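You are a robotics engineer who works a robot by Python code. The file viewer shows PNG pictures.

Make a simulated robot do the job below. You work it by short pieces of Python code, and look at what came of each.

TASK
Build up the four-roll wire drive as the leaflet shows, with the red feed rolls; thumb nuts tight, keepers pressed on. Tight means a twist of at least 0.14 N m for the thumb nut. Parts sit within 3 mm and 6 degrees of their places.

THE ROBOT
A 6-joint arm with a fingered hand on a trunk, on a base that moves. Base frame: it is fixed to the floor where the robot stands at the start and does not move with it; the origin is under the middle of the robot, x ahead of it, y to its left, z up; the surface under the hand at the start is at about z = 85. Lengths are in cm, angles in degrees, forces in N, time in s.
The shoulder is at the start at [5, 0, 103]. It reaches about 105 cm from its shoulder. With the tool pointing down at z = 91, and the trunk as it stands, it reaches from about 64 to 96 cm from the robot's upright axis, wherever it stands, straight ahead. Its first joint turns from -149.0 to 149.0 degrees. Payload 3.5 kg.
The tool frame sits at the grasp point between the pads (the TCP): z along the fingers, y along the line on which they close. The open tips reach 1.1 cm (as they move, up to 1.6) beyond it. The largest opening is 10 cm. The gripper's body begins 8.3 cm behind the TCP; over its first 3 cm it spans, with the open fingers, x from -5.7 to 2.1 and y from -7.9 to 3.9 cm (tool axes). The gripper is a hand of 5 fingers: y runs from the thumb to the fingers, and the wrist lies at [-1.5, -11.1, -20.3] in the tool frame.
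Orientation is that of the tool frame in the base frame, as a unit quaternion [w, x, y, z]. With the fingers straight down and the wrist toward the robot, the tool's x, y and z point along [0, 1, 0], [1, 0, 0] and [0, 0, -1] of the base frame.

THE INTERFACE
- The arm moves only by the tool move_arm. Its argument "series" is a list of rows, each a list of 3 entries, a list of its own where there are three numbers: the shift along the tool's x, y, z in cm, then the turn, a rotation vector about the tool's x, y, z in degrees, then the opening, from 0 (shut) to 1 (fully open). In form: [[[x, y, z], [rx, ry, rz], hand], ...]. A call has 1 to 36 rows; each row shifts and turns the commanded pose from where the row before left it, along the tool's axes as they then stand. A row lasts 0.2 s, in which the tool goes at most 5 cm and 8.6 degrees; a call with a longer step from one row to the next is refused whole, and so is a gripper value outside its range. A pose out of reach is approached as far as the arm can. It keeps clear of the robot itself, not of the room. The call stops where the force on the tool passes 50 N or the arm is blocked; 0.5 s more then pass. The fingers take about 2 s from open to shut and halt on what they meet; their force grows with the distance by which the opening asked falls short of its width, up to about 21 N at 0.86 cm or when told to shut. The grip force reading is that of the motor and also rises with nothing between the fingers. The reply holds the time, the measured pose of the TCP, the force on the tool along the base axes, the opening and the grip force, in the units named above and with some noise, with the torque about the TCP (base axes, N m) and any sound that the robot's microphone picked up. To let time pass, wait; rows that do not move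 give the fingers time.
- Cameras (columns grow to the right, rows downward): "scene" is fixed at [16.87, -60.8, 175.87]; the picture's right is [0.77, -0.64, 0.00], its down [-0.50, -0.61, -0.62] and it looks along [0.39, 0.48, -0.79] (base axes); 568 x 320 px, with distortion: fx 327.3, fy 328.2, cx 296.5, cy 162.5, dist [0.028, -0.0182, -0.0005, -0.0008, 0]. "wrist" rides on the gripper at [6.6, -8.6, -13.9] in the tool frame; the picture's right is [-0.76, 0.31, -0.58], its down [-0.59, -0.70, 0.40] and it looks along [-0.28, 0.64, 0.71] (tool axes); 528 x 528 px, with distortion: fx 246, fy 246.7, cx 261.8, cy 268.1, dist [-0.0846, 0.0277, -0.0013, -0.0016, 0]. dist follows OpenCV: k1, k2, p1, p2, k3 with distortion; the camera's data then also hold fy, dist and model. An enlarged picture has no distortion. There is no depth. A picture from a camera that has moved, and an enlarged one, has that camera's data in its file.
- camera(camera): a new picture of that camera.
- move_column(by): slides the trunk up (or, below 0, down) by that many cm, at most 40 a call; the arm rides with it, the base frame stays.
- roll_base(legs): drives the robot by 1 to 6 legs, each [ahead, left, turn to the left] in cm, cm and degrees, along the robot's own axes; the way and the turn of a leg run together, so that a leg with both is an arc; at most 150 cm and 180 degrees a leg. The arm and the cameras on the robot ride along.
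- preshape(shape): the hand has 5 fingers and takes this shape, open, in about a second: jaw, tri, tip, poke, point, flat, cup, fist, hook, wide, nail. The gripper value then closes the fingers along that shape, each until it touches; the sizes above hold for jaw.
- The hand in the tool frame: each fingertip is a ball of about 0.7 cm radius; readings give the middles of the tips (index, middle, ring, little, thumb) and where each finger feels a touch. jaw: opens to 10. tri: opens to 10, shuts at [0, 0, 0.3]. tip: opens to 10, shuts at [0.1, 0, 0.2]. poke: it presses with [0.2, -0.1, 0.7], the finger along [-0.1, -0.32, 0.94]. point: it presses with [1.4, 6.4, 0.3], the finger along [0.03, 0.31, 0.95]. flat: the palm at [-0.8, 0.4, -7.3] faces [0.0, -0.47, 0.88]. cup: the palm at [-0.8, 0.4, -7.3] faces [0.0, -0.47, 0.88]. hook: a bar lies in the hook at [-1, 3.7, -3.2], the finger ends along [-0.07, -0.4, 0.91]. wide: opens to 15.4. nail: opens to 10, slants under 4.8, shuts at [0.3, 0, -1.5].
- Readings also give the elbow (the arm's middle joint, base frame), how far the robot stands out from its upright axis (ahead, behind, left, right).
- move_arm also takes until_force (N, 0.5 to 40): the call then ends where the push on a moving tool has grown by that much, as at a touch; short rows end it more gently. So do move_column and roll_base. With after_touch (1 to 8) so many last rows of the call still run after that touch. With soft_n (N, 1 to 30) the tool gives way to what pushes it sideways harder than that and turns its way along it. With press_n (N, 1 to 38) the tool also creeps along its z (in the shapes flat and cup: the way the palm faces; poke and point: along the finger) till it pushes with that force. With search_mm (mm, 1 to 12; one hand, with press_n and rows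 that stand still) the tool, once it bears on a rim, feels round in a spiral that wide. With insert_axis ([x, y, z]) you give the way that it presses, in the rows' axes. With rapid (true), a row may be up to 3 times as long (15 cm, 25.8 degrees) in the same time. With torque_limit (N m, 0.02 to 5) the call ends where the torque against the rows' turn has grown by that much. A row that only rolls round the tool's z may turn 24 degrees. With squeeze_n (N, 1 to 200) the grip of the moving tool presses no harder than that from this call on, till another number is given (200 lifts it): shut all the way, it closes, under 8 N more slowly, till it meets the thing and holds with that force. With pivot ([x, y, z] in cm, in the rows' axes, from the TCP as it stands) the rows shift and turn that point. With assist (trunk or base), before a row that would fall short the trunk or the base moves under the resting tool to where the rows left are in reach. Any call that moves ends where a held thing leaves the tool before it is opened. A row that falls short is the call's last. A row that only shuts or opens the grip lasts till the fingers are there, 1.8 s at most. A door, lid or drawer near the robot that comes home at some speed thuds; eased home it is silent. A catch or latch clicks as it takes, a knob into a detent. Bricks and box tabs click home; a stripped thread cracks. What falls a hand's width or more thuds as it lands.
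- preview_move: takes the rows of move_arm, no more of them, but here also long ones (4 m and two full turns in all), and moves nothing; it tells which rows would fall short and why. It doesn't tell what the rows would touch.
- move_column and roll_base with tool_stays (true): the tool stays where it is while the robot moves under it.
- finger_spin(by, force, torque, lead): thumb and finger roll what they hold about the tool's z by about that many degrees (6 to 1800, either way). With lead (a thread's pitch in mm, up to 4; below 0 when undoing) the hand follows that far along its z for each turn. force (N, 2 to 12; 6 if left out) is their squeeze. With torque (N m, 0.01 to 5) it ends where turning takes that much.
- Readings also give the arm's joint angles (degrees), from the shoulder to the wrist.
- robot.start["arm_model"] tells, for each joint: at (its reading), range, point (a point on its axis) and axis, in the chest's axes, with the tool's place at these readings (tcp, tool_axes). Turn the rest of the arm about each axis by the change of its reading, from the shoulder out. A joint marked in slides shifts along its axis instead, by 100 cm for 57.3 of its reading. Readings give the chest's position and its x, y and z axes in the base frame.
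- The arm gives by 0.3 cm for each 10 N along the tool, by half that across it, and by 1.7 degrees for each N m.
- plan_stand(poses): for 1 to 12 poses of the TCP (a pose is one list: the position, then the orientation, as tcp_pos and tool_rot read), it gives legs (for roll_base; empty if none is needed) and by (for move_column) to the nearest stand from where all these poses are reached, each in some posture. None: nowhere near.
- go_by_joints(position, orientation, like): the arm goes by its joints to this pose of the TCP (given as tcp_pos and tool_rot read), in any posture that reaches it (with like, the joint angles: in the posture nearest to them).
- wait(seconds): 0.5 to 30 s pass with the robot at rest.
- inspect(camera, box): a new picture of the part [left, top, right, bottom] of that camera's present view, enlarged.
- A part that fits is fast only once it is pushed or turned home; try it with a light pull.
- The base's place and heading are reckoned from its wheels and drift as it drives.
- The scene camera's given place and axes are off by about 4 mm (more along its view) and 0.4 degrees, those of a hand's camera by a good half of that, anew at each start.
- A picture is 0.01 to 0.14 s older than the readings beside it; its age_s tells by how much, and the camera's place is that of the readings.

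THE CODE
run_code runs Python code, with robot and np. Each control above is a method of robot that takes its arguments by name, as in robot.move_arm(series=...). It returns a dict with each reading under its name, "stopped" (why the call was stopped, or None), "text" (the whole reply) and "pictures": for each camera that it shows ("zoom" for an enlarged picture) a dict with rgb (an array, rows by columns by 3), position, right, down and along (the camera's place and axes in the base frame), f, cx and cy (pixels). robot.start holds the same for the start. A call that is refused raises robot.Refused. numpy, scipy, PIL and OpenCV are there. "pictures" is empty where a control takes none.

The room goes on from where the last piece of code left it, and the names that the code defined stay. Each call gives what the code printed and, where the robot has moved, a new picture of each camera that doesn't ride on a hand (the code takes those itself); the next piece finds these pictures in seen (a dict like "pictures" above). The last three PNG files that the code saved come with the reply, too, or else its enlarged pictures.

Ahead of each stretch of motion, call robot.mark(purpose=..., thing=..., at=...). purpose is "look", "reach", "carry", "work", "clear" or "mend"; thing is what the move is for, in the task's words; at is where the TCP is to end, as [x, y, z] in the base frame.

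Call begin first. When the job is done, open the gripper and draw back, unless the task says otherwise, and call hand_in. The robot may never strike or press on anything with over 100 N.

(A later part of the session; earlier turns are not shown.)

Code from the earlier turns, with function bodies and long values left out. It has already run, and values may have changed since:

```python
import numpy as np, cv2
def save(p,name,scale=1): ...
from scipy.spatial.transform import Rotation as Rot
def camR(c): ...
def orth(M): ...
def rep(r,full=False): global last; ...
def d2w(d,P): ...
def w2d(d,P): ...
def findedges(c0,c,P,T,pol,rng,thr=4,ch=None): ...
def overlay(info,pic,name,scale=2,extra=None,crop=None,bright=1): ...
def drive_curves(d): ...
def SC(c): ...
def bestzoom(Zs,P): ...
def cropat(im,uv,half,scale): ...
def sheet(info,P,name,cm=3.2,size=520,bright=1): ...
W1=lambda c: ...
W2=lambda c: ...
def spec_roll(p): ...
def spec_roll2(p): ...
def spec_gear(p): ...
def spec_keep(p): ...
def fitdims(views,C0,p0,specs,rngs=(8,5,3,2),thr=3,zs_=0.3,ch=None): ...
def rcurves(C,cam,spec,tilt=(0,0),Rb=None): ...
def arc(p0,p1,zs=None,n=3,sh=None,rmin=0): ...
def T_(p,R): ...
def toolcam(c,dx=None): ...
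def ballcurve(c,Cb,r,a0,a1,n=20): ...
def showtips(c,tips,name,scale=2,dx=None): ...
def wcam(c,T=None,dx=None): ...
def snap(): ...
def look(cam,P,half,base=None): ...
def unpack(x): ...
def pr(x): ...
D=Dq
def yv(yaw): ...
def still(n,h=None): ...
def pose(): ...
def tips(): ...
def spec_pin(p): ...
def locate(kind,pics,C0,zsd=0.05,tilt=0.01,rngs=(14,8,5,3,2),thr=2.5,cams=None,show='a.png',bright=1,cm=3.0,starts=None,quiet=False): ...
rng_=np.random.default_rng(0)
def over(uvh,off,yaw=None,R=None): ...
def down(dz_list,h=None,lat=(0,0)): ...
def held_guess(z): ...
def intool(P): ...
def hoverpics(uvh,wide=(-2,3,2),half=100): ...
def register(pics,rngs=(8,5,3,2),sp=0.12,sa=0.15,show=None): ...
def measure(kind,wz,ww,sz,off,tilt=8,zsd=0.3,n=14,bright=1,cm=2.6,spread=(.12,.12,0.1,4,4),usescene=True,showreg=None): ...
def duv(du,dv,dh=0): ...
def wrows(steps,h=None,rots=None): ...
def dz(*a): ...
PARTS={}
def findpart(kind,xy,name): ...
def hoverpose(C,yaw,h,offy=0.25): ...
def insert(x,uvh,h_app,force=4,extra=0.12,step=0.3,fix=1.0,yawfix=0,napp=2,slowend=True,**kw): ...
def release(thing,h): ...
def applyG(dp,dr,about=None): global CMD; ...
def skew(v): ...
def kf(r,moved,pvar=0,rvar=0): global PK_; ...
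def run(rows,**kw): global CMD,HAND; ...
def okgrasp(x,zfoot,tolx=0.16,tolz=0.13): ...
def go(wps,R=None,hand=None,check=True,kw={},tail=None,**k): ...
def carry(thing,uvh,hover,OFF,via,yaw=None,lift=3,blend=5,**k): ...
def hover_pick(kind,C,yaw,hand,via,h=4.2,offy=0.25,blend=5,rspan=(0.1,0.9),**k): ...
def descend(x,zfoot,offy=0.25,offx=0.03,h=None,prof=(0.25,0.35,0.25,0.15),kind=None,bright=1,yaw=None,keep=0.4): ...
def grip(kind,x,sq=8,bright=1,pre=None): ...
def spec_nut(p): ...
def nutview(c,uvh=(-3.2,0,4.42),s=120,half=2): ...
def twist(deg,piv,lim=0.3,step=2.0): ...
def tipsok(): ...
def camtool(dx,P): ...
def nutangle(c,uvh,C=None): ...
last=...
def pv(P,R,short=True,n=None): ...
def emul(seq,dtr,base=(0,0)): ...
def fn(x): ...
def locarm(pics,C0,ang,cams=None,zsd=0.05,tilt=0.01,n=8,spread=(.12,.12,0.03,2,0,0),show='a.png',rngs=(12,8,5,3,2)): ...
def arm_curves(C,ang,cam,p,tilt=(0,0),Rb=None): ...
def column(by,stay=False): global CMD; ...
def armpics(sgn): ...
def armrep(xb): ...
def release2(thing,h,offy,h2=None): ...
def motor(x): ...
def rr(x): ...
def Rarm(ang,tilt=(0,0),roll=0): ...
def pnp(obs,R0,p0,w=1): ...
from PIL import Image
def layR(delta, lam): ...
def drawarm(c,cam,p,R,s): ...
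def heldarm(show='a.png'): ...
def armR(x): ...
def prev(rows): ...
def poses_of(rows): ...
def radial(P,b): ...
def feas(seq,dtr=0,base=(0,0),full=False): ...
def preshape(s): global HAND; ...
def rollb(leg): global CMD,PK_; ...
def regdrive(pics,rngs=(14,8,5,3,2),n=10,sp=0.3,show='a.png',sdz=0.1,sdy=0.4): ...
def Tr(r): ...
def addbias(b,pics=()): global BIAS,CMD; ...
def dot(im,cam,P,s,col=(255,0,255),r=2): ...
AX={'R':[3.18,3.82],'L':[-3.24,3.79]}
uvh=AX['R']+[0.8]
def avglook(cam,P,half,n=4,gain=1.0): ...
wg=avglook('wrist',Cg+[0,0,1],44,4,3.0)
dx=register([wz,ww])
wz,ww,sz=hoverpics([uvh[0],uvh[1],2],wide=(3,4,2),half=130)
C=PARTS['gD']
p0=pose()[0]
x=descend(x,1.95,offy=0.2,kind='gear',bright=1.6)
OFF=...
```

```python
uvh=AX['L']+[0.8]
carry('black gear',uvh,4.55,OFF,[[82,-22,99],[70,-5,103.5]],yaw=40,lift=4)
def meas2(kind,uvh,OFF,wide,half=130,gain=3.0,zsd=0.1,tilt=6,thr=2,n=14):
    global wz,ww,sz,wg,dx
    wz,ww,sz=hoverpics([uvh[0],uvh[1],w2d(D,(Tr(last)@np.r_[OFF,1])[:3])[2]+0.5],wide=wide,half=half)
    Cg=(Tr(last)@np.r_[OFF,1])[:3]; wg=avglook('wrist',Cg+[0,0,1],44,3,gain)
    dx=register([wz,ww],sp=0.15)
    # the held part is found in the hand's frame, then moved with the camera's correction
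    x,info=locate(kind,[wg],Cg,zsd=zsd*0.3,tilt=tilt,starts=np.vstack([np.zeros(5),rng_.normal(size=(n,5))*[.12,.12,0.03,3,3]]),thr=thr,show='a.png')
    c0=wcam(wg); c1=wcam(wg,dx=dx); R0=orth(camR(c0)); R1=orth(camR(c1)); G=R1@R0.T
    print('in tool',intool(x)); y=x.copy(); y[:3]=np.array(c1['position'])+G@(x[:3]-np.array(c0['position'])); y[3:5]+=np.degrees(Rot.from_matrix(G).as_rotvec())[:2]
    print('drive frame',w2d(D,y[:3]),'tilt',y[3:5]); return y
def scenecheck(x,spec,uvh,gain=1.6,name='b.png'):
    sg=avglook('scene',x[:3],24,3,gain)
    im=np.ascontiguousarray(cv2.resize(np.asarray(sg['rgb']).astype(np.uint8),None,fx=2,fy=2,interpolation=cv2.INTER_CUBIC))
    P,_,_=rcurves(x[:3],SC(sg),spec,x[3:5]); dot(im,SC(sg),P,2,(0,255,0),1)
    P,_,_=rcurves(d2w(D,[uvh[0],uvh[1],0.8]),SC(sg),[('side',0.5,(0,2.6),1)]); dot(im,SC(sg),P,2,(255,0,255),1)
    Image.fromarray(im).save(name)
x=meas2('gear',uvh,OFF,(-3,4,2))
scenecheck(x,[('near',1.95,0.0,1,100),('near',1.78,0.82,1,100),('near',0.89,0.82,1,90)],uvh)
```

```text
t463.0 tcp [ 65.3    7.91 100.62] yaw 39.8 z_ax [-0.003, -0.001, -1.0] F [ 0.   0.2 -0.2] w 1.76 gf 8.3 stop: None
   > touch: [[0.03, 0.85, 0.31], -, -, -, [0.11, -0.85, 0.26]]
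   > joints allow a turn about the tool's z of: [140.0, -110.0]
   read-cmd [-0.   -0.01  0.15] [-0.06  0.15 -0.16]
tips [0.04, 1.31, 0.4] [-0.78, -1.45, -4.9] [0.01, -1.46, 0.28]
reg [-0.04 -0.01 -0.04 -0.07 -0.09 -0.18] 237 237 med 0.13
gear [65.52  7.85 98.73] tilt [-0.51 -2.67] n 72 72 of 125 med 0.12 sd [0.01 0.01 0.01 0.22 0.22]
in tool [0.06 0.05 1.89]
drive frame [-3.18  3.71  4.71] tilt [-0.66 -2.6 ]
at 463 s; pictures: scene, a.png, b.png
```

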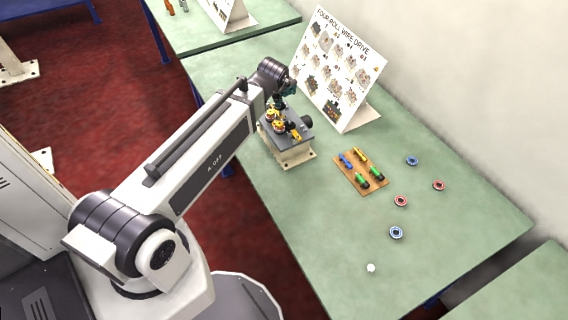

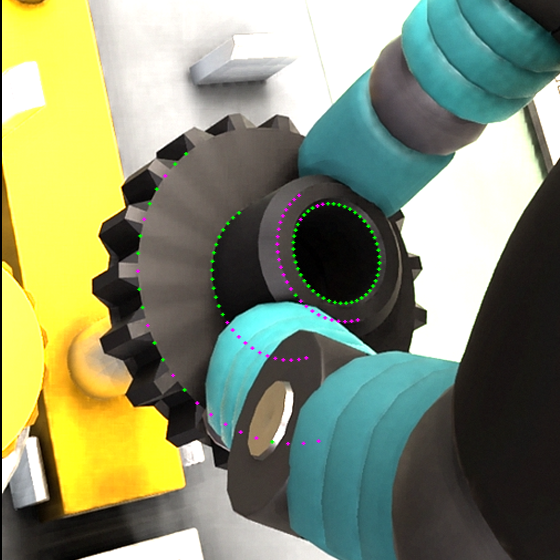

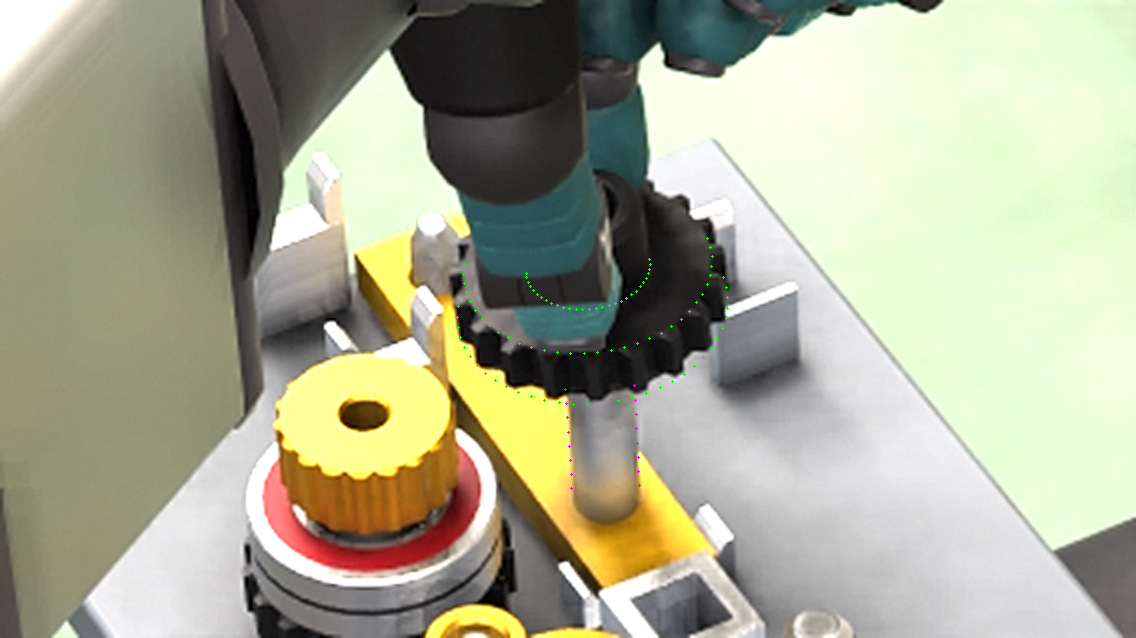

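```python
insert(x,[-3.23,3.82,0.8],4.15,force=4,napp=2,step=0.3,extra=0.25)
wz,ww,sz=hoverpics([uvh[0],uvh[1],2],wide=(-3,4,2),half=130)
save(wz,'a.png',1.4); save(sz,'b.png',1.8)
```

```text
t466.6 tcp [65.64  7.95 96.66] yaw 39.8 z_ax [-0.046, 0.01, -0.999] F [-0.5 -0.8  2.1] w 1.59 gf 7.7 stop: stopped in row 15: the force on the tool changed by as much as was asked; the commanded pose now lies on the row's line, as far along as the tool got
   > touch: [[-0.01, 0.74, 0.31], -, -, -, [0.14, -1.09, 0.45]]
   > joints allow a turn about the tool's z of: [140.0, -110.0]
   > stopped in row 15: the force on the tool changed by as much as was asked; the commanded pose now lies on the row's line, as far along as the tool got
   read-cmd [0.13 0.02 0.2 ] [-0.08  0.01 -0.2 ]
tips [0.04, 1.31, 0.4] [-0.78, -1.45, -4.9] [0.12, -1.58, 0.16]
foot now about h=0.75 (seat 0.80)
at 467 s; pictures: scene, a.png, b.png
```

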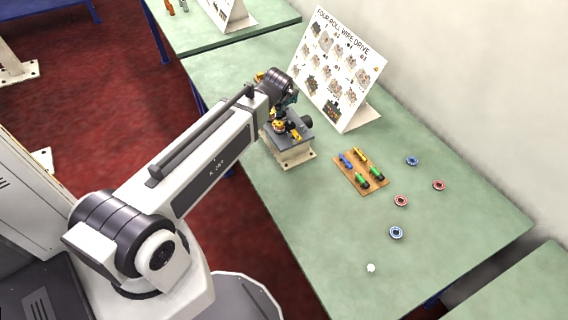

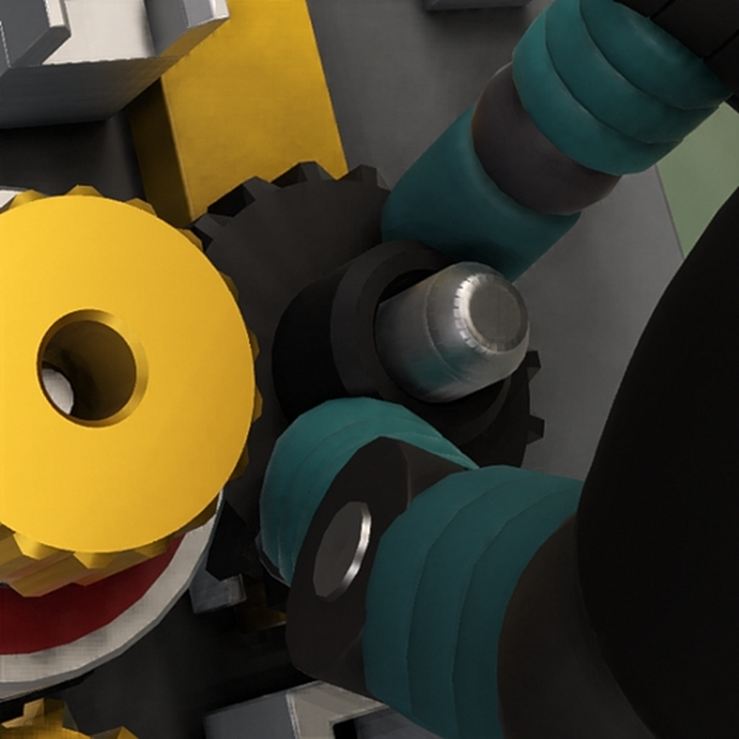

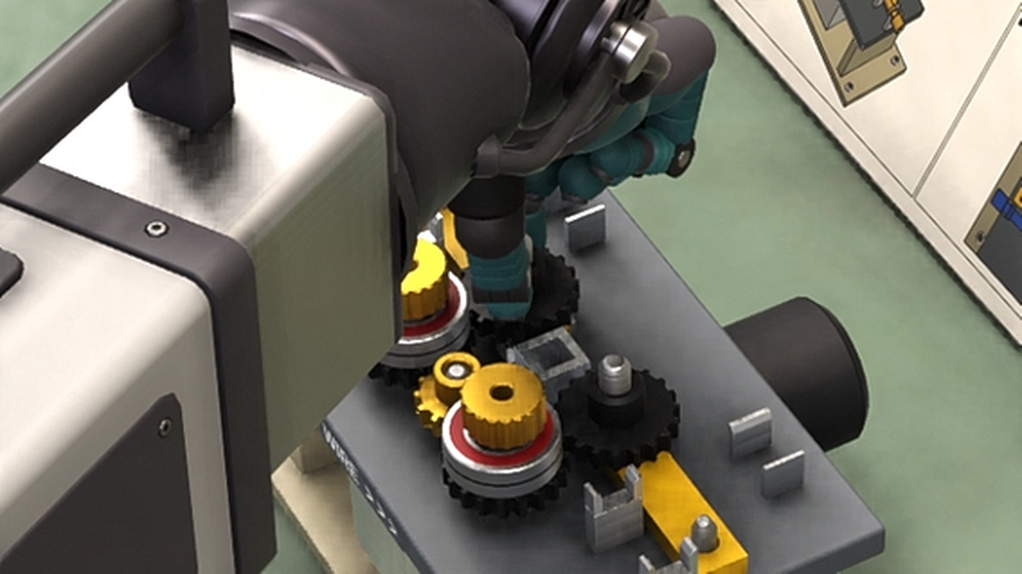

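```python
def release3(thing,h,offy=0.1,up=0.25):
    robot.mark(purpose='clear',thing=thing,at=(pose()[0]+[0,0,4]).tolist()); R=pose()[1]
    w0=last['gripper_width']/10
    r=run([[[0,0,0],[0,0,0],h],[(R.T@[0,0,up]+[0,offy,0]).round(3).tolist(),[0,0,0],h]]); tips(); return r
release3('black gear',0.28,0.05,0.3)
C=PARTS['r3']; robot.mark(purpose='reach',thing='red roll',at=hoverpose(C,25,1.17,0.35).tolist())
p0=pose()[0]
x,c=hover_pick('roll',C,25,0.54,[p0+[0,0,5.5],[72,-14,102],[76,-35,96]],h=3.4,offy=0.35,rspan=(0.12,0.88),blend=4,hspan=(0.15,0.7))
```

```text
t468.3 tcp [65.58  8.02 96.8 ] yaw 39.8 z_ax [-0.046, 0.01, -0.999] F [0.1 0.  0.9] w 2.49 gf 0.1 stop: None
   > joints allow a turn about the tool's z of: [140.0, -110.0]
   read-cmd [-0.    0.05 -0.16] [-0.08  0.01 -0.17]
tips [0.01, 2.03, 0.45] [-0.78, -1.38, -3.78] [0.0, -2.24, 0.25]
t473.1 tcp [ 75.84 -39.17  88.43] yaw 25.1 z_ax [0.002, -0.001, -1.0] F [-1.3  0.9  0.4] w 5.7 gf 0.1 stop: None
   > joints allow a turn about the tool's z of: [190.0, -110.0]
   read-cmd [-0.05  0.04  0.01] [-0.06 -0.1   0.07]
tips [0.03, 3.41, 0.4] [-0.9, -1.17, -3.18] [-0.05, -3.43, 0.24]
roll [ 76.31 -39.19  85.15] tilt [ 0. -0.] n 96 96 of 96 med 0.22 sd [0.01 0.   0.01 0.01 0.01]
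in tool [0.01 0.27 3.28]
at 473 s; pictures: scene, a.png
```

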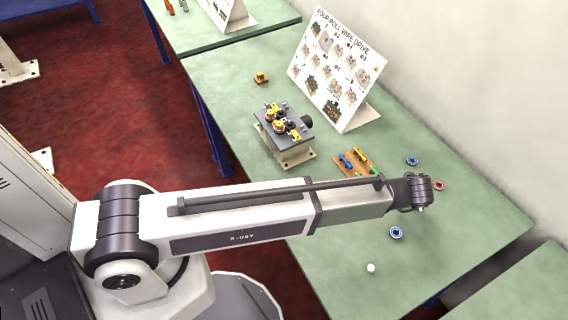

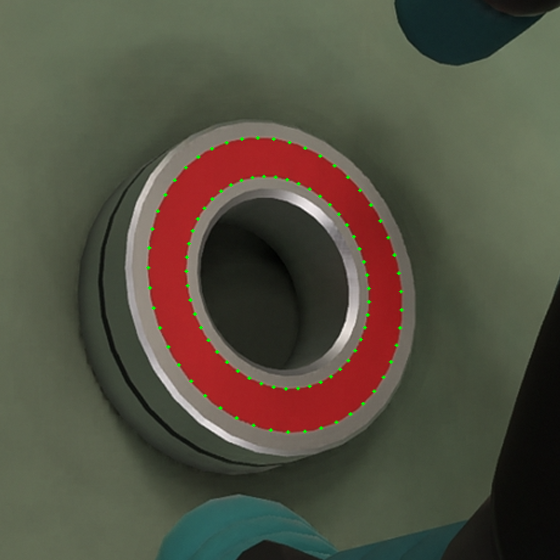

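```python
x=descend(x,1.13,offy=0.3,kind='roll')
print(okgrasp(x,1.16,tolz=0.1))
if okgrasp(x,1.16,tolz=0.1): OFF=grip('roll',x,sq=8)
```

```text
t474.3 tcp [ 75.86 -39.08  86.27] yaw 25.1 z_ax [0.002, -0.001, -1.0] F [-0.4  0.1 -0.2] w 5.7 gf 0.1 stop: None
   > joints allow a turn about the tool's z of: [200.0, -120.0]
   read-cmd [ 0.02  0.14 -0.01] [-0.06 -0.1   0.07]
roll [ 76.34 -39.14  85.15] tilt [ 0. -0.] n 96 96 of 96 med 0.25 sd [0.01 0.   0.01 0.01 0.01]
part in tool [-0.04  0.27  1.12]
True
t477.4 tcp [ 75.77 -39.17  86.28] yaw 25.1 z_ax [0.002, -0.001, -1.0] F [-0.3  0.1  0.5] w 3.28 gf 6.1 stop: None
   > mean force: [-0.01, -0.06, 0.05]
   > touch: [[-0.01, 0.88, 0.29], -, -, -, [-0.06, -2.65, 0.28]]
   > joints allow a turn about the tool's z of: [200.0, -120.0]
   read-cmd [-0.08  0.03  0.01] [-0.06 -0.09  0.06]
tips [0.08, 1.42, 0.32] [-0.85, -1.35, -3.86] [-0.03, -3.23, 0.34]
roll [ 75.28 -39.81  85.13] tilt [ 0.01 -0.33] n 96 96 of 96 med 0.22 sd [0.01 0.   0.01 0.14 0.14]
in tool [-0.15 -0.86  1.15]
at 477 s; pictures: scene, a.png, b.png
```

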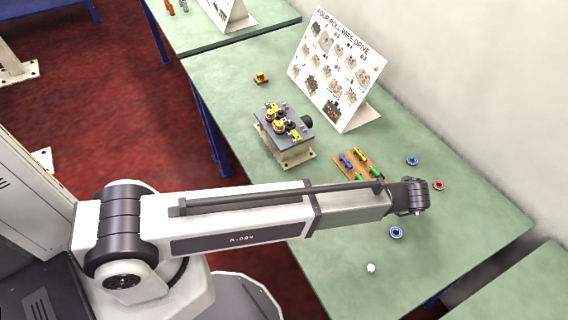

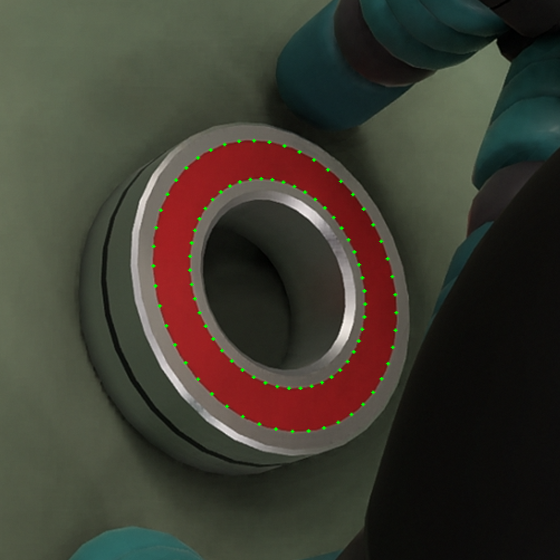

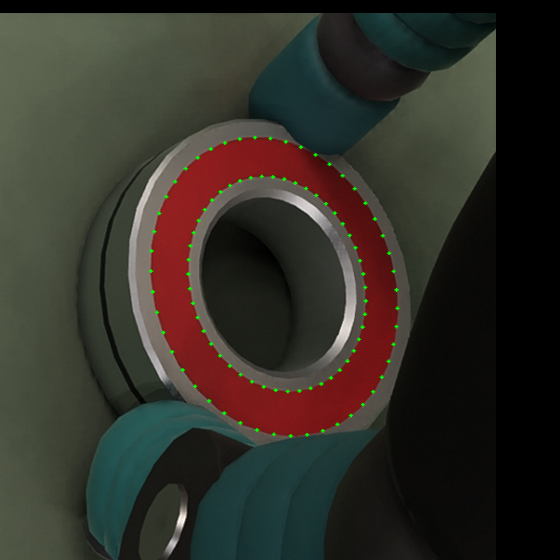

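```python
uvh=AX['L']+[1.62]
robot.mark(purpose='carry',thing='red roll',at=over(uvh,OFF,40).tolist())
run(wrows(dz(-0.3,-0.7,-0.8,-0.4))); tips()
c=look('wrist',held_guess(0.5),50,wcam(snap()))
x,info=locate('roll',[c],held_guess(1.15),zsd=0.1,tilt=6,starts=np.vstack([np.zeros(5),rng_.normal(size=(10,5))*[.15,.15,0,2,2]]),thr=1.5); OFF=intool(x); print(OFF)
```

```text
t478.6 tcp [ 75.88 -39.07  88.45] yaw 25.1 z_ax [0.002, -0.001, -1.0] F [-0.3 -0.2 -0.6] w 2.52 gf 8.4 stop: None
   > touch: [[0.06, 0.76, 0.38], -, -, -, [-0.24, -2.67, 0.28]]
   > joints allow a turn about the tool's z of: [190.0, -110.0]
   read-cmd [ 0.03  0.13 -0.02] [-0.06 -0.09  0.06]
tips [0.18, 1.18, 0.28] [-0.83, -1.6, -4.93] [0.11, -3.32, 0.29]
roll [ 75.33 -39.77  87.25] tilt [ 1.85 -0.63] n 86 86 of 96 med 0.16 sd [0.01 0.01 0.02 0.16 0.15]
[-0.18 -0.93  1.2 ]
at 479 s; pictures: scene, a.png
```

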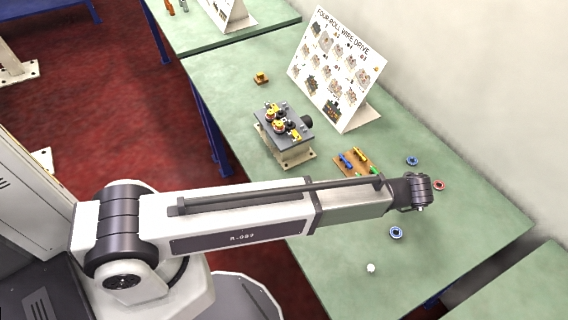

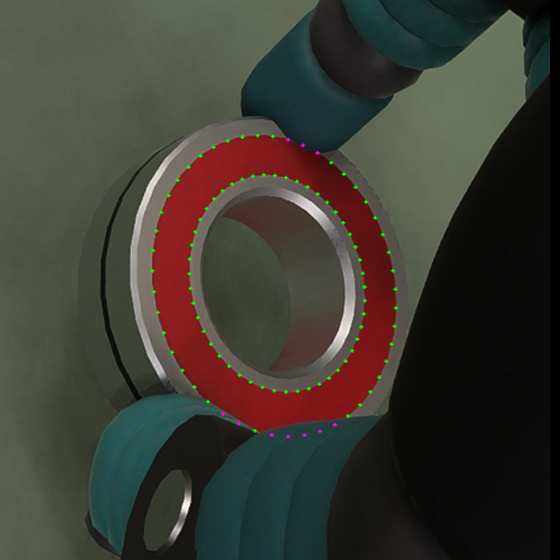

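```python
rep(robot.wait(seconds=0.8))
c=look('wrist',held_guess(0.5),50,wcam(snap()))
x2,info=locate('roll',[c],x[:3],zsd=0.1,tilt=6,starts=np.vstack([np.zeros(5),rng_.normal(size=(10,5))*[.15,.15,0,2,2]]),thr=1.5); print(intool(x2))
if np.linalg.norm(intool(x2)-OFF)<0.08:
    carry('red roll',uvh,4.55,OFF,[[72,-17,100.5]],yaw=40,lift=3,v=3.8)
    x=meas2('roll',uvh,OFF,(-3,4,2),gain=1.3)
    scenecheck(x,[('near',1.8,0.0,1,100),('top',1.587,1.23,1)],uvh,gain=1)
```

```text
t479.4 tcp [ 75.87 -39.06  88.43] yaw 25.1 z_ax [0.002, -0.001, -1.0] F [-0.6 -0.3 -0.8] w 2.52 gf 7.9 stop: None
   > mean force: [0.03, -0.06, -0.82]
   > touch: [[0.07, 0.8, 0.29], -, -, -, [-0.23, -2.85, 0.3]]
roll [ 75.33 -39.81  87.24] tilt [ 1.5  -0.86] n 86 86 of 96 med 0.15 sd [0.01 0.01 0.02 0.16 0.15]
[-0.23 -0.94  1.19]
t484.6 tcp [65.85  8.94 99.77] yaw 40.1 z_ax [-0.002, 0.005, -1.0] F [-0.2  0.2 -1.4] w 2.48 gf 7.7 stop: None
   > touch: [[0.04, 0.76, 0.33], -, -, -, [-0.13, -2.73, 0.28]]
   > joints allow a turn about the tool's z of: [140.0, -110.0]
   read-cmd [-0.07  0.18  0.01] [0.31 0.11 0.1 ]
tips [0.08, 1.2, 0.27] [-0.83, -1.6, -4.93] [0.0, -3.27, 0.25]
reg [-0.03 -0.06  0.   -0.18  0.05 -0.26] 194 194 med 0.13
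roll [65.5   8.02 98.58] tilt [2.49 0.3 ] n 83 83 of 96 med 0.20 sd [0.01 0.   0.01 0.15 0.13]
in tool [-0.23 -0.94  1.19]
drive frame [-3.37  3.73  4.58] tilt [2.18 0.27]
at 485 s; pictures: scene, a.png, b.png
```

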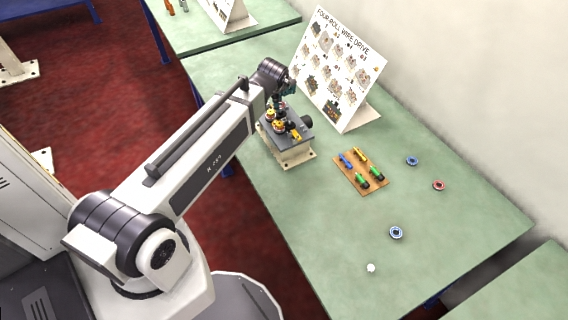

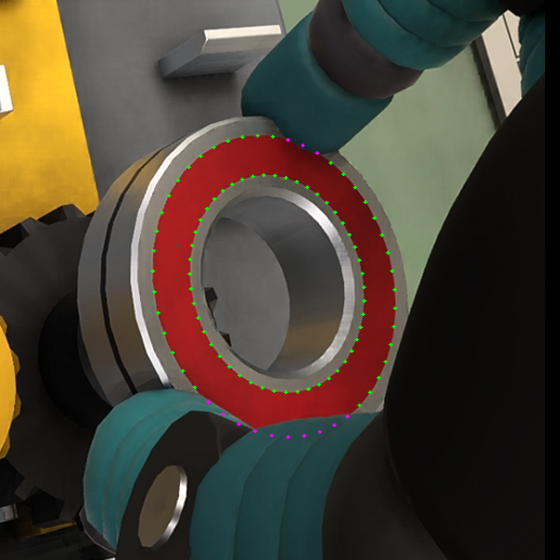

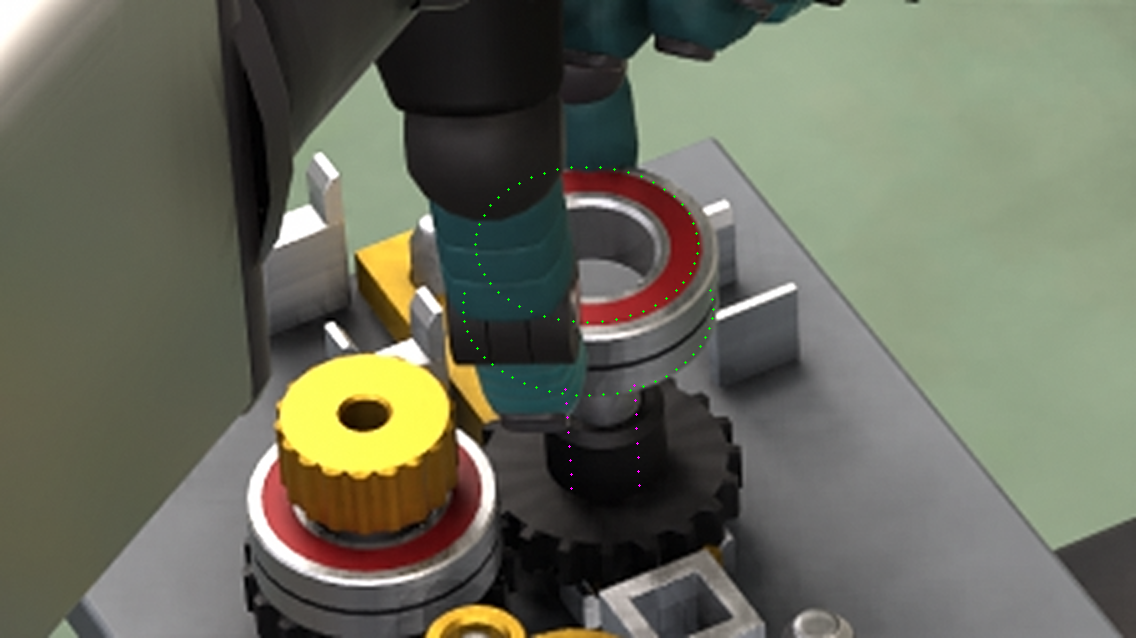

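```python
insert(x,[-3.24,3.84,1.62],4.0,force=4,napp=2,step=0.25,extra=0.25)
wz,ww,sz=hoverpics([uvh[0],uvh[1],2.5],wide=(-3,4,2),half=130)
save(wz,'a.png',1.4); save(avglook('scene',d2w(D,[-2,3,2.5]),24,2,1),'b.png',1.8)
```

```text
t488.2 tcp [65.92  8.6  96.95] yaw 40.0 z_ax [0.003, -0.037, -0.999] F [ 0.3  2.4 -0.9] w 2.49 gf 7.5 stop: stopped in row 15: the force on the tool changed by as much as was asked; the commanded pose now lies on the row's line, as far along as the tool got
   > touch: [[0.02, 0.81, 0.29], -, -, -, [-0.1, -2.77, 0.31]]
   > joints allow a turn about the tool's z of: [140.0, -120.0]
   > stopped in row 15: the force on the tool changed by as much as was asked; the commanded pose now lies on the row's line, as far along as the tool got
   read-cmd [-0.07 -0.08  0.41] [0.07 0.11 0.04]
tips [0.08, 1.2, 0.27] [-0.83, -1.6, -4.93] [0.0, -3.27, 0.25]
foot now about h=1.76 (seat 1.62)
at 488 s; pictures: scene, a.png, b.png
```

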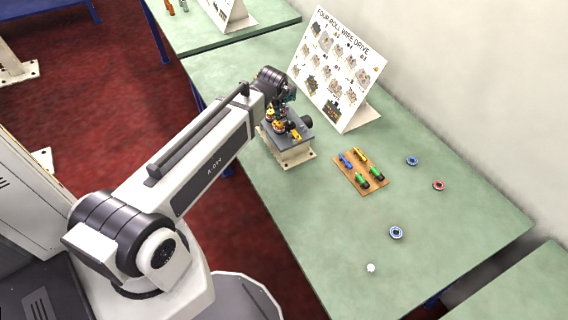

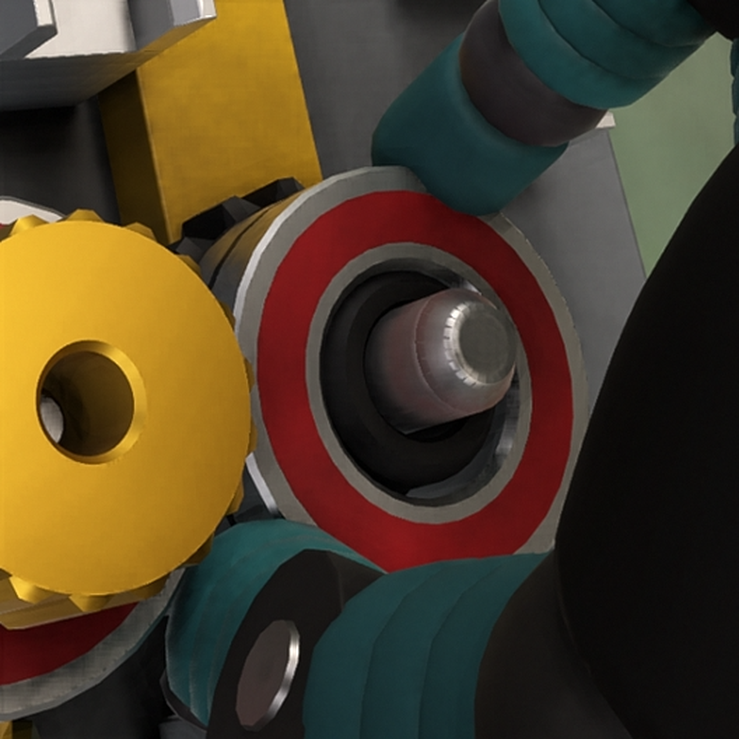

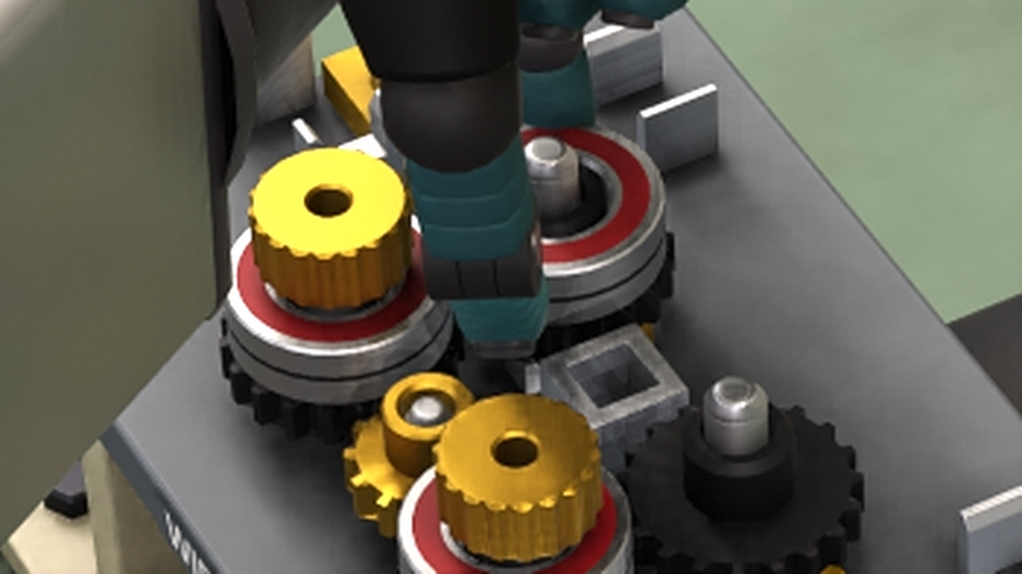

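```python
release3('red roll',0.57,-0.25,0.25)
wz,ww,sz=hoverpics([uvh[0],uvh[1],2.5],wide=(-3,4,2),half=130)
dx=register([wz,ww],sp=0.15)
x,info=locate('roll',[wz,sz],d2w(D,uvh),zsd=0.3,tilt=4,cams=[wcam(wz,dx=dx),SC(sz)],starts=np.vstack([np.zeros(5),rng_.normal(size=(8,5))*[.1,.1,0.1,1,1]])); print(w2d(D,x[:3]),intool(x))
```

```text
t491.4 tcp [65.79  8.31 97.16] yaw 40.0 z_ax [0.003, -0.037, -0.999] F [-0.4 -0.3  0.6] w 6.04 gf 0.1 stop: None
   > joints allow a turn about the tool's z of: [140.0, -120.0]
   read-cmd [ 0.01 -0.19 -0.04] [0.07 0.1  0.03]
tips [0.0, 3.62, 0.43] [-0.89, -1.19, -3.25] [0.03, -3.67, 0.35]
reg [-0.06  0.04 -0.04  0.05 -0.   -0.15] 139 138 med 0.14
roll [65.57  7.67 95.69] tilt [ 0.01 -0.48] n 149 149 of 192 med 0.20 sd [0.01 0.   0.01 0.15 0.1 ]
[-3.03  3.86  1.68] [-0.06 -0.63  1.48]
at 491 s; pictures: scene, a.png
```

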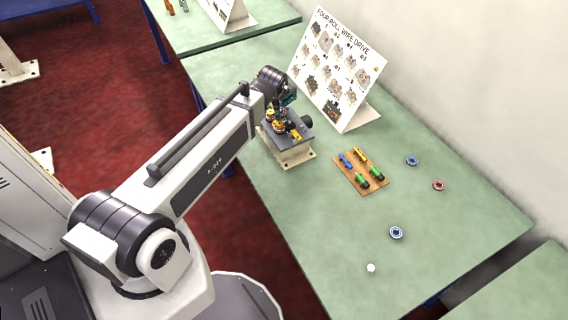

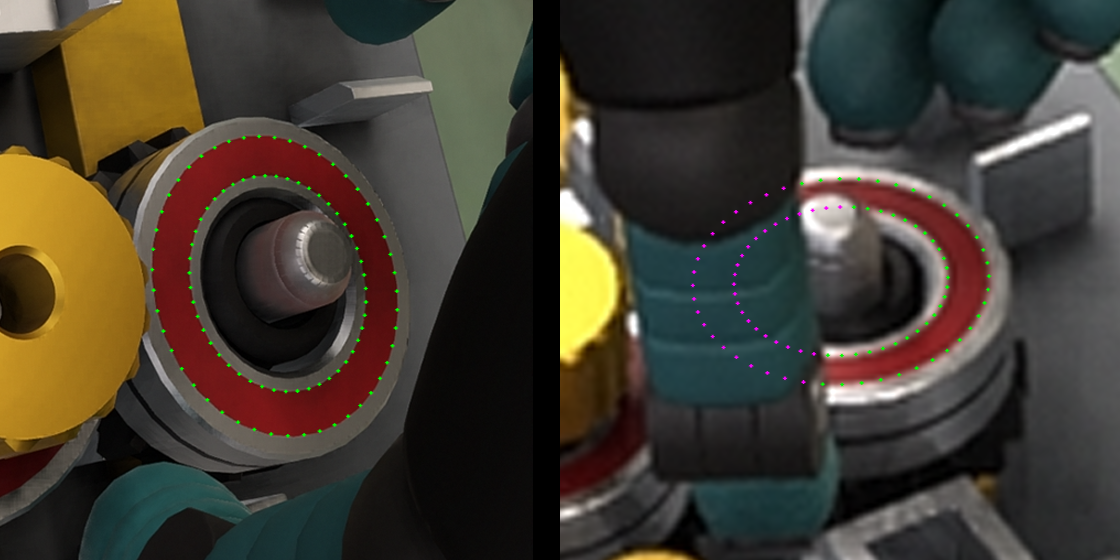

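```python
C=PARTS['r4']; robot.mark(purpose='reach',thing='red roll',at=hoverpose(C,-50,1.2,0.3).tolist())
p0=pose()[0]
x,c=hover_pick('roll',C,-50,0.54,[p0+[0,0,5.5],[73,-15,102.5],[88,-39,96]],h=3.4,offy=0.3,rspan=(0.12,0.88),blend=4,hspan=(0.15,0.2))
```

```text
t496.7 tcp [ 90.36 -43.05  88.28] yaw -50.2 z_ax [0.002, 0.001, -1.0] F [-0.7  0.2 -0.1] w 5.61 gf 0.1 stop: None
   > joints allow a turn about the tool's z of: [40.0, -90.0]
   read-cmd [ 0.17 -0.09 -0.14] [ 0.04 -0.11 -0.23]
tips [-0.02, 3.38, 0.45] [-0.92, -1.2, -3.22] [0.05, -3.53, 0.33]
roll [ 90.62 -43.23  85.17] tilt [-0. -0.] n 96 96 of 96 med 0.20 sd [0.   0.01 0.01 0.01 0.01]
in tool [-0.    0.06  3.11]
at 497 s; pictures: scene, a.png
```

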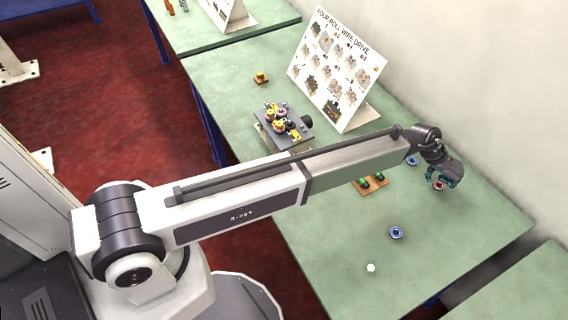

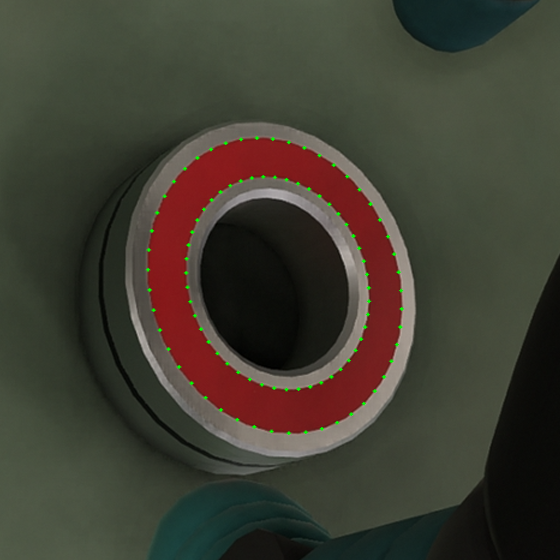

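```python
x=descend(x,1.17,offy=0.2,kind='roll')
print(okgrasp(x,1.2,tolz=0.1))
if okgrasp(x,1.2,tolz=0.1): OFF=grip('roll',x,sq=8)
```

```text
t497.8 tcp [ 89.93 -43.05  86.45] yaw -50.2 z_ax [0.002, 0.001, -1.0] F [-0.7  0.5  0. ] w 5.61 gf 0.0 stop: None
   > joints allow a turn about the tool's z of: [40.0, -90.0]
   read-cmd [-0.26 -0.12  0.04] [ 0.04 -0.11 -0.23]
roll [ 90.46 -43.32  85.23] tilt [-0. -0.] n 96 96 of 96 med 0.22 sd [0.   0.01 0.01 0.01 0.01]
part in tool [0.15 0.3  1.22]
True
t499.9 tcp [ 89.93 -43.05  86.44] yaw -50.2 z_ax [0.002, 0.001, -1.0] F [-0.2 -0.1  0.6] w 3.2 gf 8.1 stop: None
   > mean force: [0.17, 0.05, -0.06]
   > touch: [[0.01, 1.38, 0.47], -, -, -, [0.0, -2.18, 0.27]]
   > joints allow a turn about the tool's z of: [40.0, -90.0]
   read-cmd [-0.22 -0.1   0.02] [ 0.04 -0.1  -0.2 ]
tips [0.0, 1.73, 0.5] [-0.73, -1.43, -4.0] [0.04, -2.68, 0.26]
roll [ 89.97 -42.77  85.2 ] tilt [-0.42 -0.18] n 92 92 of 96 med 0.18 sd [0.   0.01 0.01 0.13 0.13]
in tool [ 0.12 -0.44  1.24]
at 500 s; pictures: scene, a.png, b.png
```

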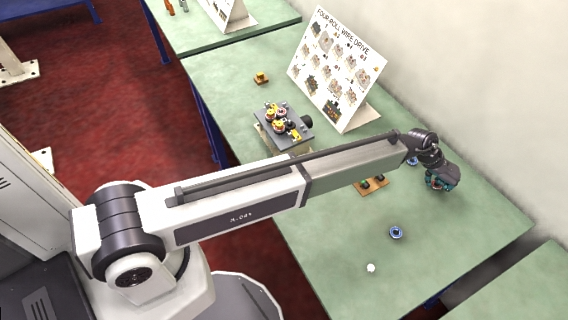

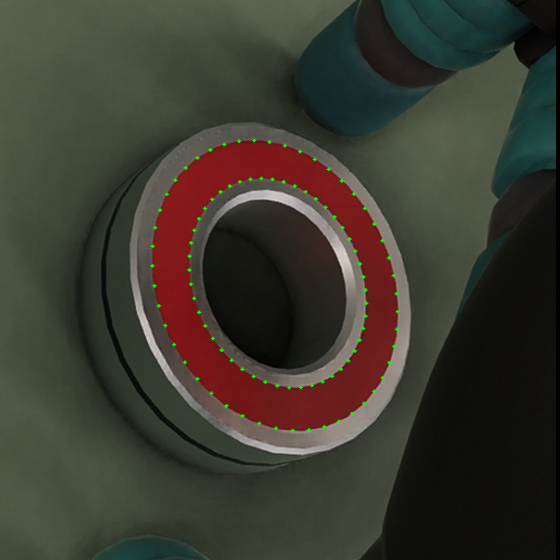

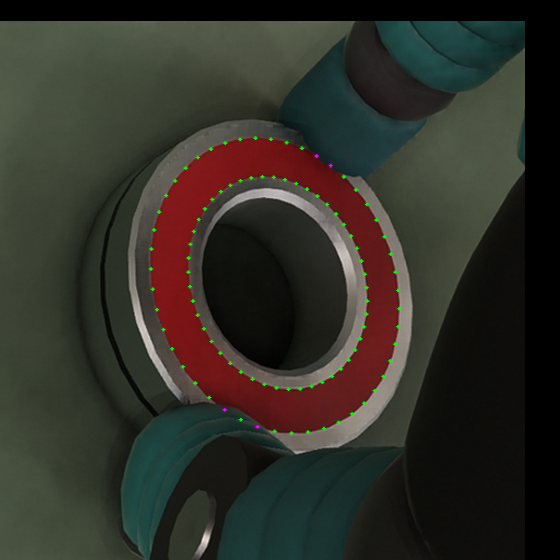

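```python
uvh=AX['R']+[1.62]
carry('red roll',uvh,4.55,OFF,[[75,-20,100]],yaw=-60,lift=4,v=3.8)
x=meas2('roll',uvh,OFF,(3,4,2),gain=1.3)
scenecheck(x,[('near',1.8,0.0,1,100),('top',1.587,1.23,1)],uvh,gain=1.2)
```

```text
t505.3 tcp [64.36  1.27 99.68] yaw -60.1 z_ax [-0.004, -0.001, -1.0] F [-0.1 -0.6 -0.3] w 2.8 gf 7.3 stop: None
   > touch: [[0.09, 1.31, 0.42], -, -, -, [0.03, -2.23, 0.32]]
   > joints allow a turn about the tool's z of: [40.0, -50.0]
   read-cmd [ 0.02  0.01 -0.12] [-0.06  0.22 -0.09]
tips [0.03, 1.71, 0.4] [-0.82, -1.63, -4.88] [-0.02, -2.74, 0.31]
reg [ 0.2   0.12  0.03  0.06 -0.2   0.08] 154 154 med 0.14
roll [64.47  1.64 98.4 ] tilt [-0.97  0.53] n 90 90 of 96 med 0.18 sd [0.   0.01 0.01 0.13 0.15]
in tool [ 0.16 -0.49  1.28]
drive frame [3.2  3.69 4.41] tilt [-0.82  0.37]
at 505 s; pictures: scene, a.png, b.png
```

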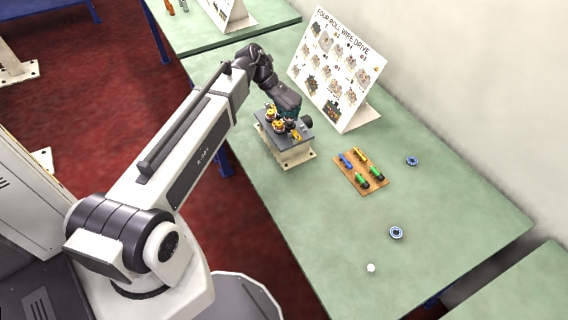

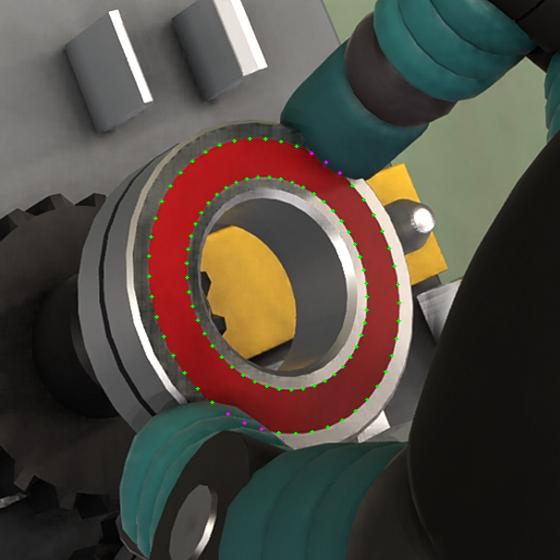

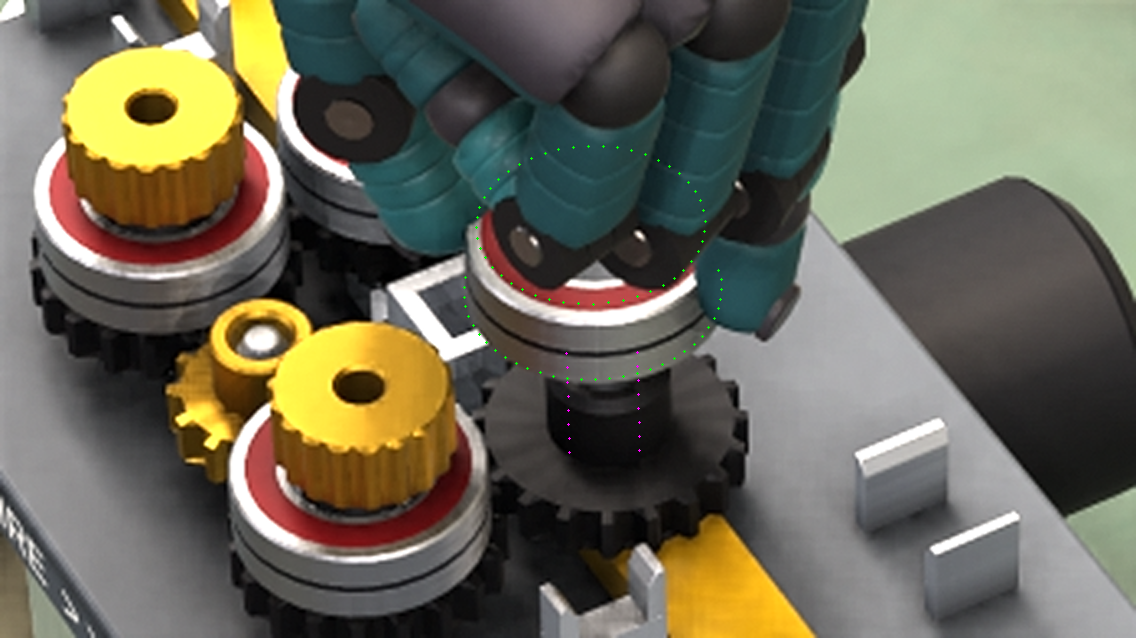

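```python
insert(x,[3.19,3.86,1.62],3.9,force=4,napp=2,step=0.25,extra=0.25)
wz,ww,sz=hoverpics([uvh[0],uvh[1],2.5],wide=(3,4,2),half=130)
save(wz,'a.png',1.4); save(avglook('scene',d2w(D,[2,3,2.5]),24,2,1),'b.png',1.8)
```

```text
t508.5 tcp [64.4   1.32 96.8 ] yaw -60.1 z_ax [0.005, 0.012, -1.0] F [-0.1 -0.3  1.5] w 2.81 gf 8.2 stop: stopped in row 14: the force on the tool changed by as much as was asked; the commanded pose now lies on the row's line, as far along as the tool got
   > touch: [[0.05, 1.28, 0.4], -, -, -, [-0.1, -2.18, 0.3]]
   > joints allow a turn about the tool's z of: [50.0, -50.0]
   > stopped in row 14: the force on the tool changed by as much as was asked; the commanded pose now lies on the row's line, as far along as the tool got
   read-cmd [-0.1   0.1   0.07] [-0.14  0.07 -0.09]
tips [-0.05, 1.79, 0.43] [-0.82, -1.63, -4.88] [-0.02, -2.74, 0.31]
foot now about h=1.53 (seat 1.62)
at 508 s; pictures: scene, a.png, b.png
```

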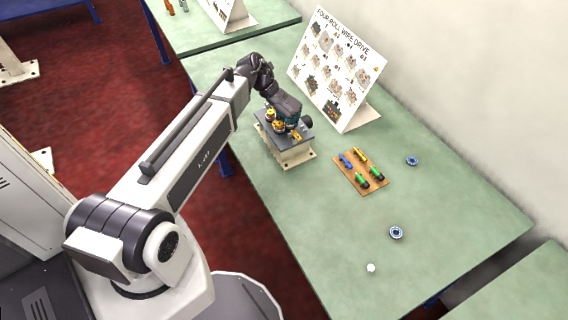

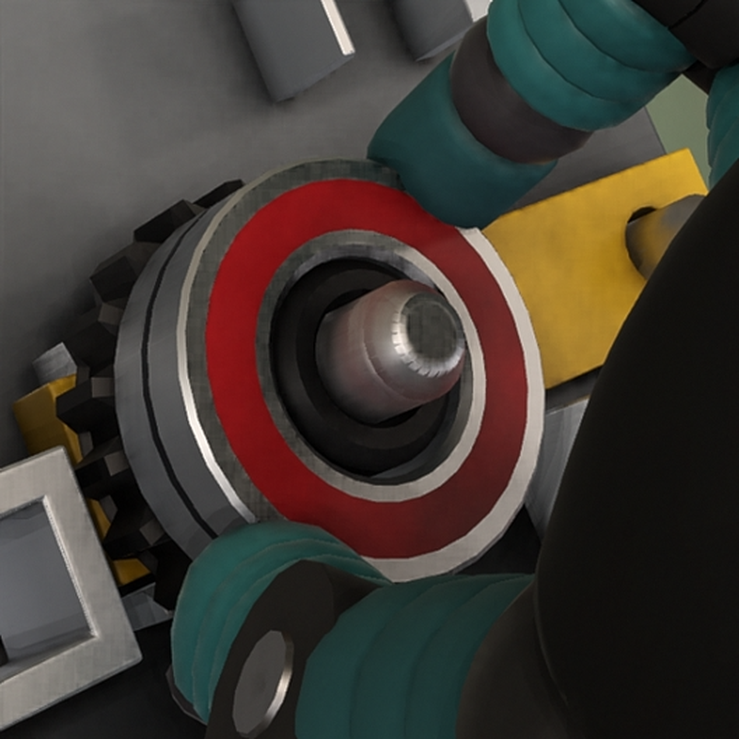

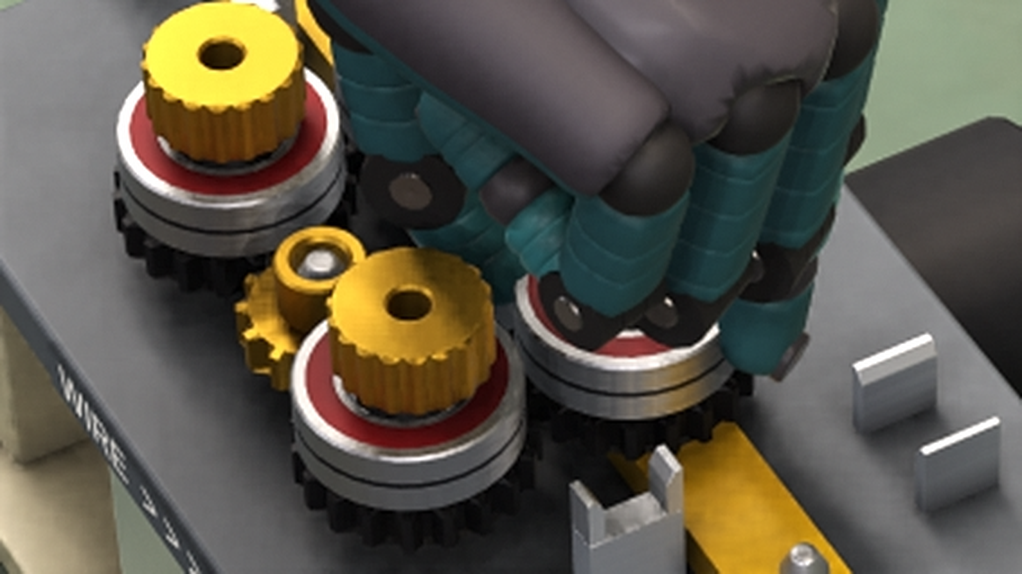

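```python
release3('red roll',0.52,-0.1,0.25)
wz,ww,sz=hoverpics([uvh[0],uvh[1],2.5],wide=(3,4,2),half=130)
dx=register([wz,ww],sp=0.15)
x,info=locate('roll',[wz,sz],d2w(D,uvh),zsd=0.3,tilt=4,cams=[wcam(wz,dx=dx),SC(sz)],starts=np.vstack([np.zeros(5),rng_.normal(size=(8,5))*[.1,.1,0.1,1,1]])); print(w2d(D,x[:3]),intool(x)); AX['R']=w2d(D,x[:3])[:2].round(2).tolist()
for y in (-120,-110,-100,-90,20,30,40): print('k2',y,feas([([53.4,-48,92],y,0),([53.4,-48,86.2],y,0)]))
for y in (-100,-15): print('k1',y,feas([([69,22,100],y,0),([69,22,86.2],y,0)]))
zk=avglook('scene',np.array([53.4,-48,85.6]),12,4); save(zk,'b.png',1.5)
```

```text
t510.6 tcp [64.44  1.37 97.31] yaw -60.1 z_ax [0.007, 0.012, -1.0] F [-0.6  0.1  0.7] w 5.43 gf 0.1 stop: None
   > joints allow a turn about the tool's z of: [50.0, -50.0]
   read-cmd [0.01 0.05 0.26] [-0.1  -0.04 -0.09]
tips [-0.05, 3.3, 0.45] [-0.9, -1.24, -3.11] [-0.01, -3.33, 0.25]
reg [0.02 0.02 0.11 0.01 0.03 0.05] 74 73 med 0.21
roll [64.63  1.54 95.67] tilt [-0.38 -0.1 ] n 106 106 of 192 med 0.21 sd [0.   0.01 0.01 0.13 0.14]
[3.16 4.   1.65] [ 0.11 -0.27  1.65]
k2 -120 ok
k2 -110 ok
k2 -100 ['0@-100'] joint 3 at its end (1 is at the shoulder); short by 0.7 cm and 2.0 degrees
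k2 -90 ['0@-90', '1@-90'] joint 3 at its end (1 is at the shoulder); short by 3.8 cm and 10.0 degrees
k2 20 ok
k2 30 ok
k2 40 ok
k1 -100 ['0@-100'] joint 5 at its end (1 is at the shoulder); short by 0.1 cm and 5.0 degrees
k1 -15 ok
at 511 s; pictures: scene, a.png, b.png
```

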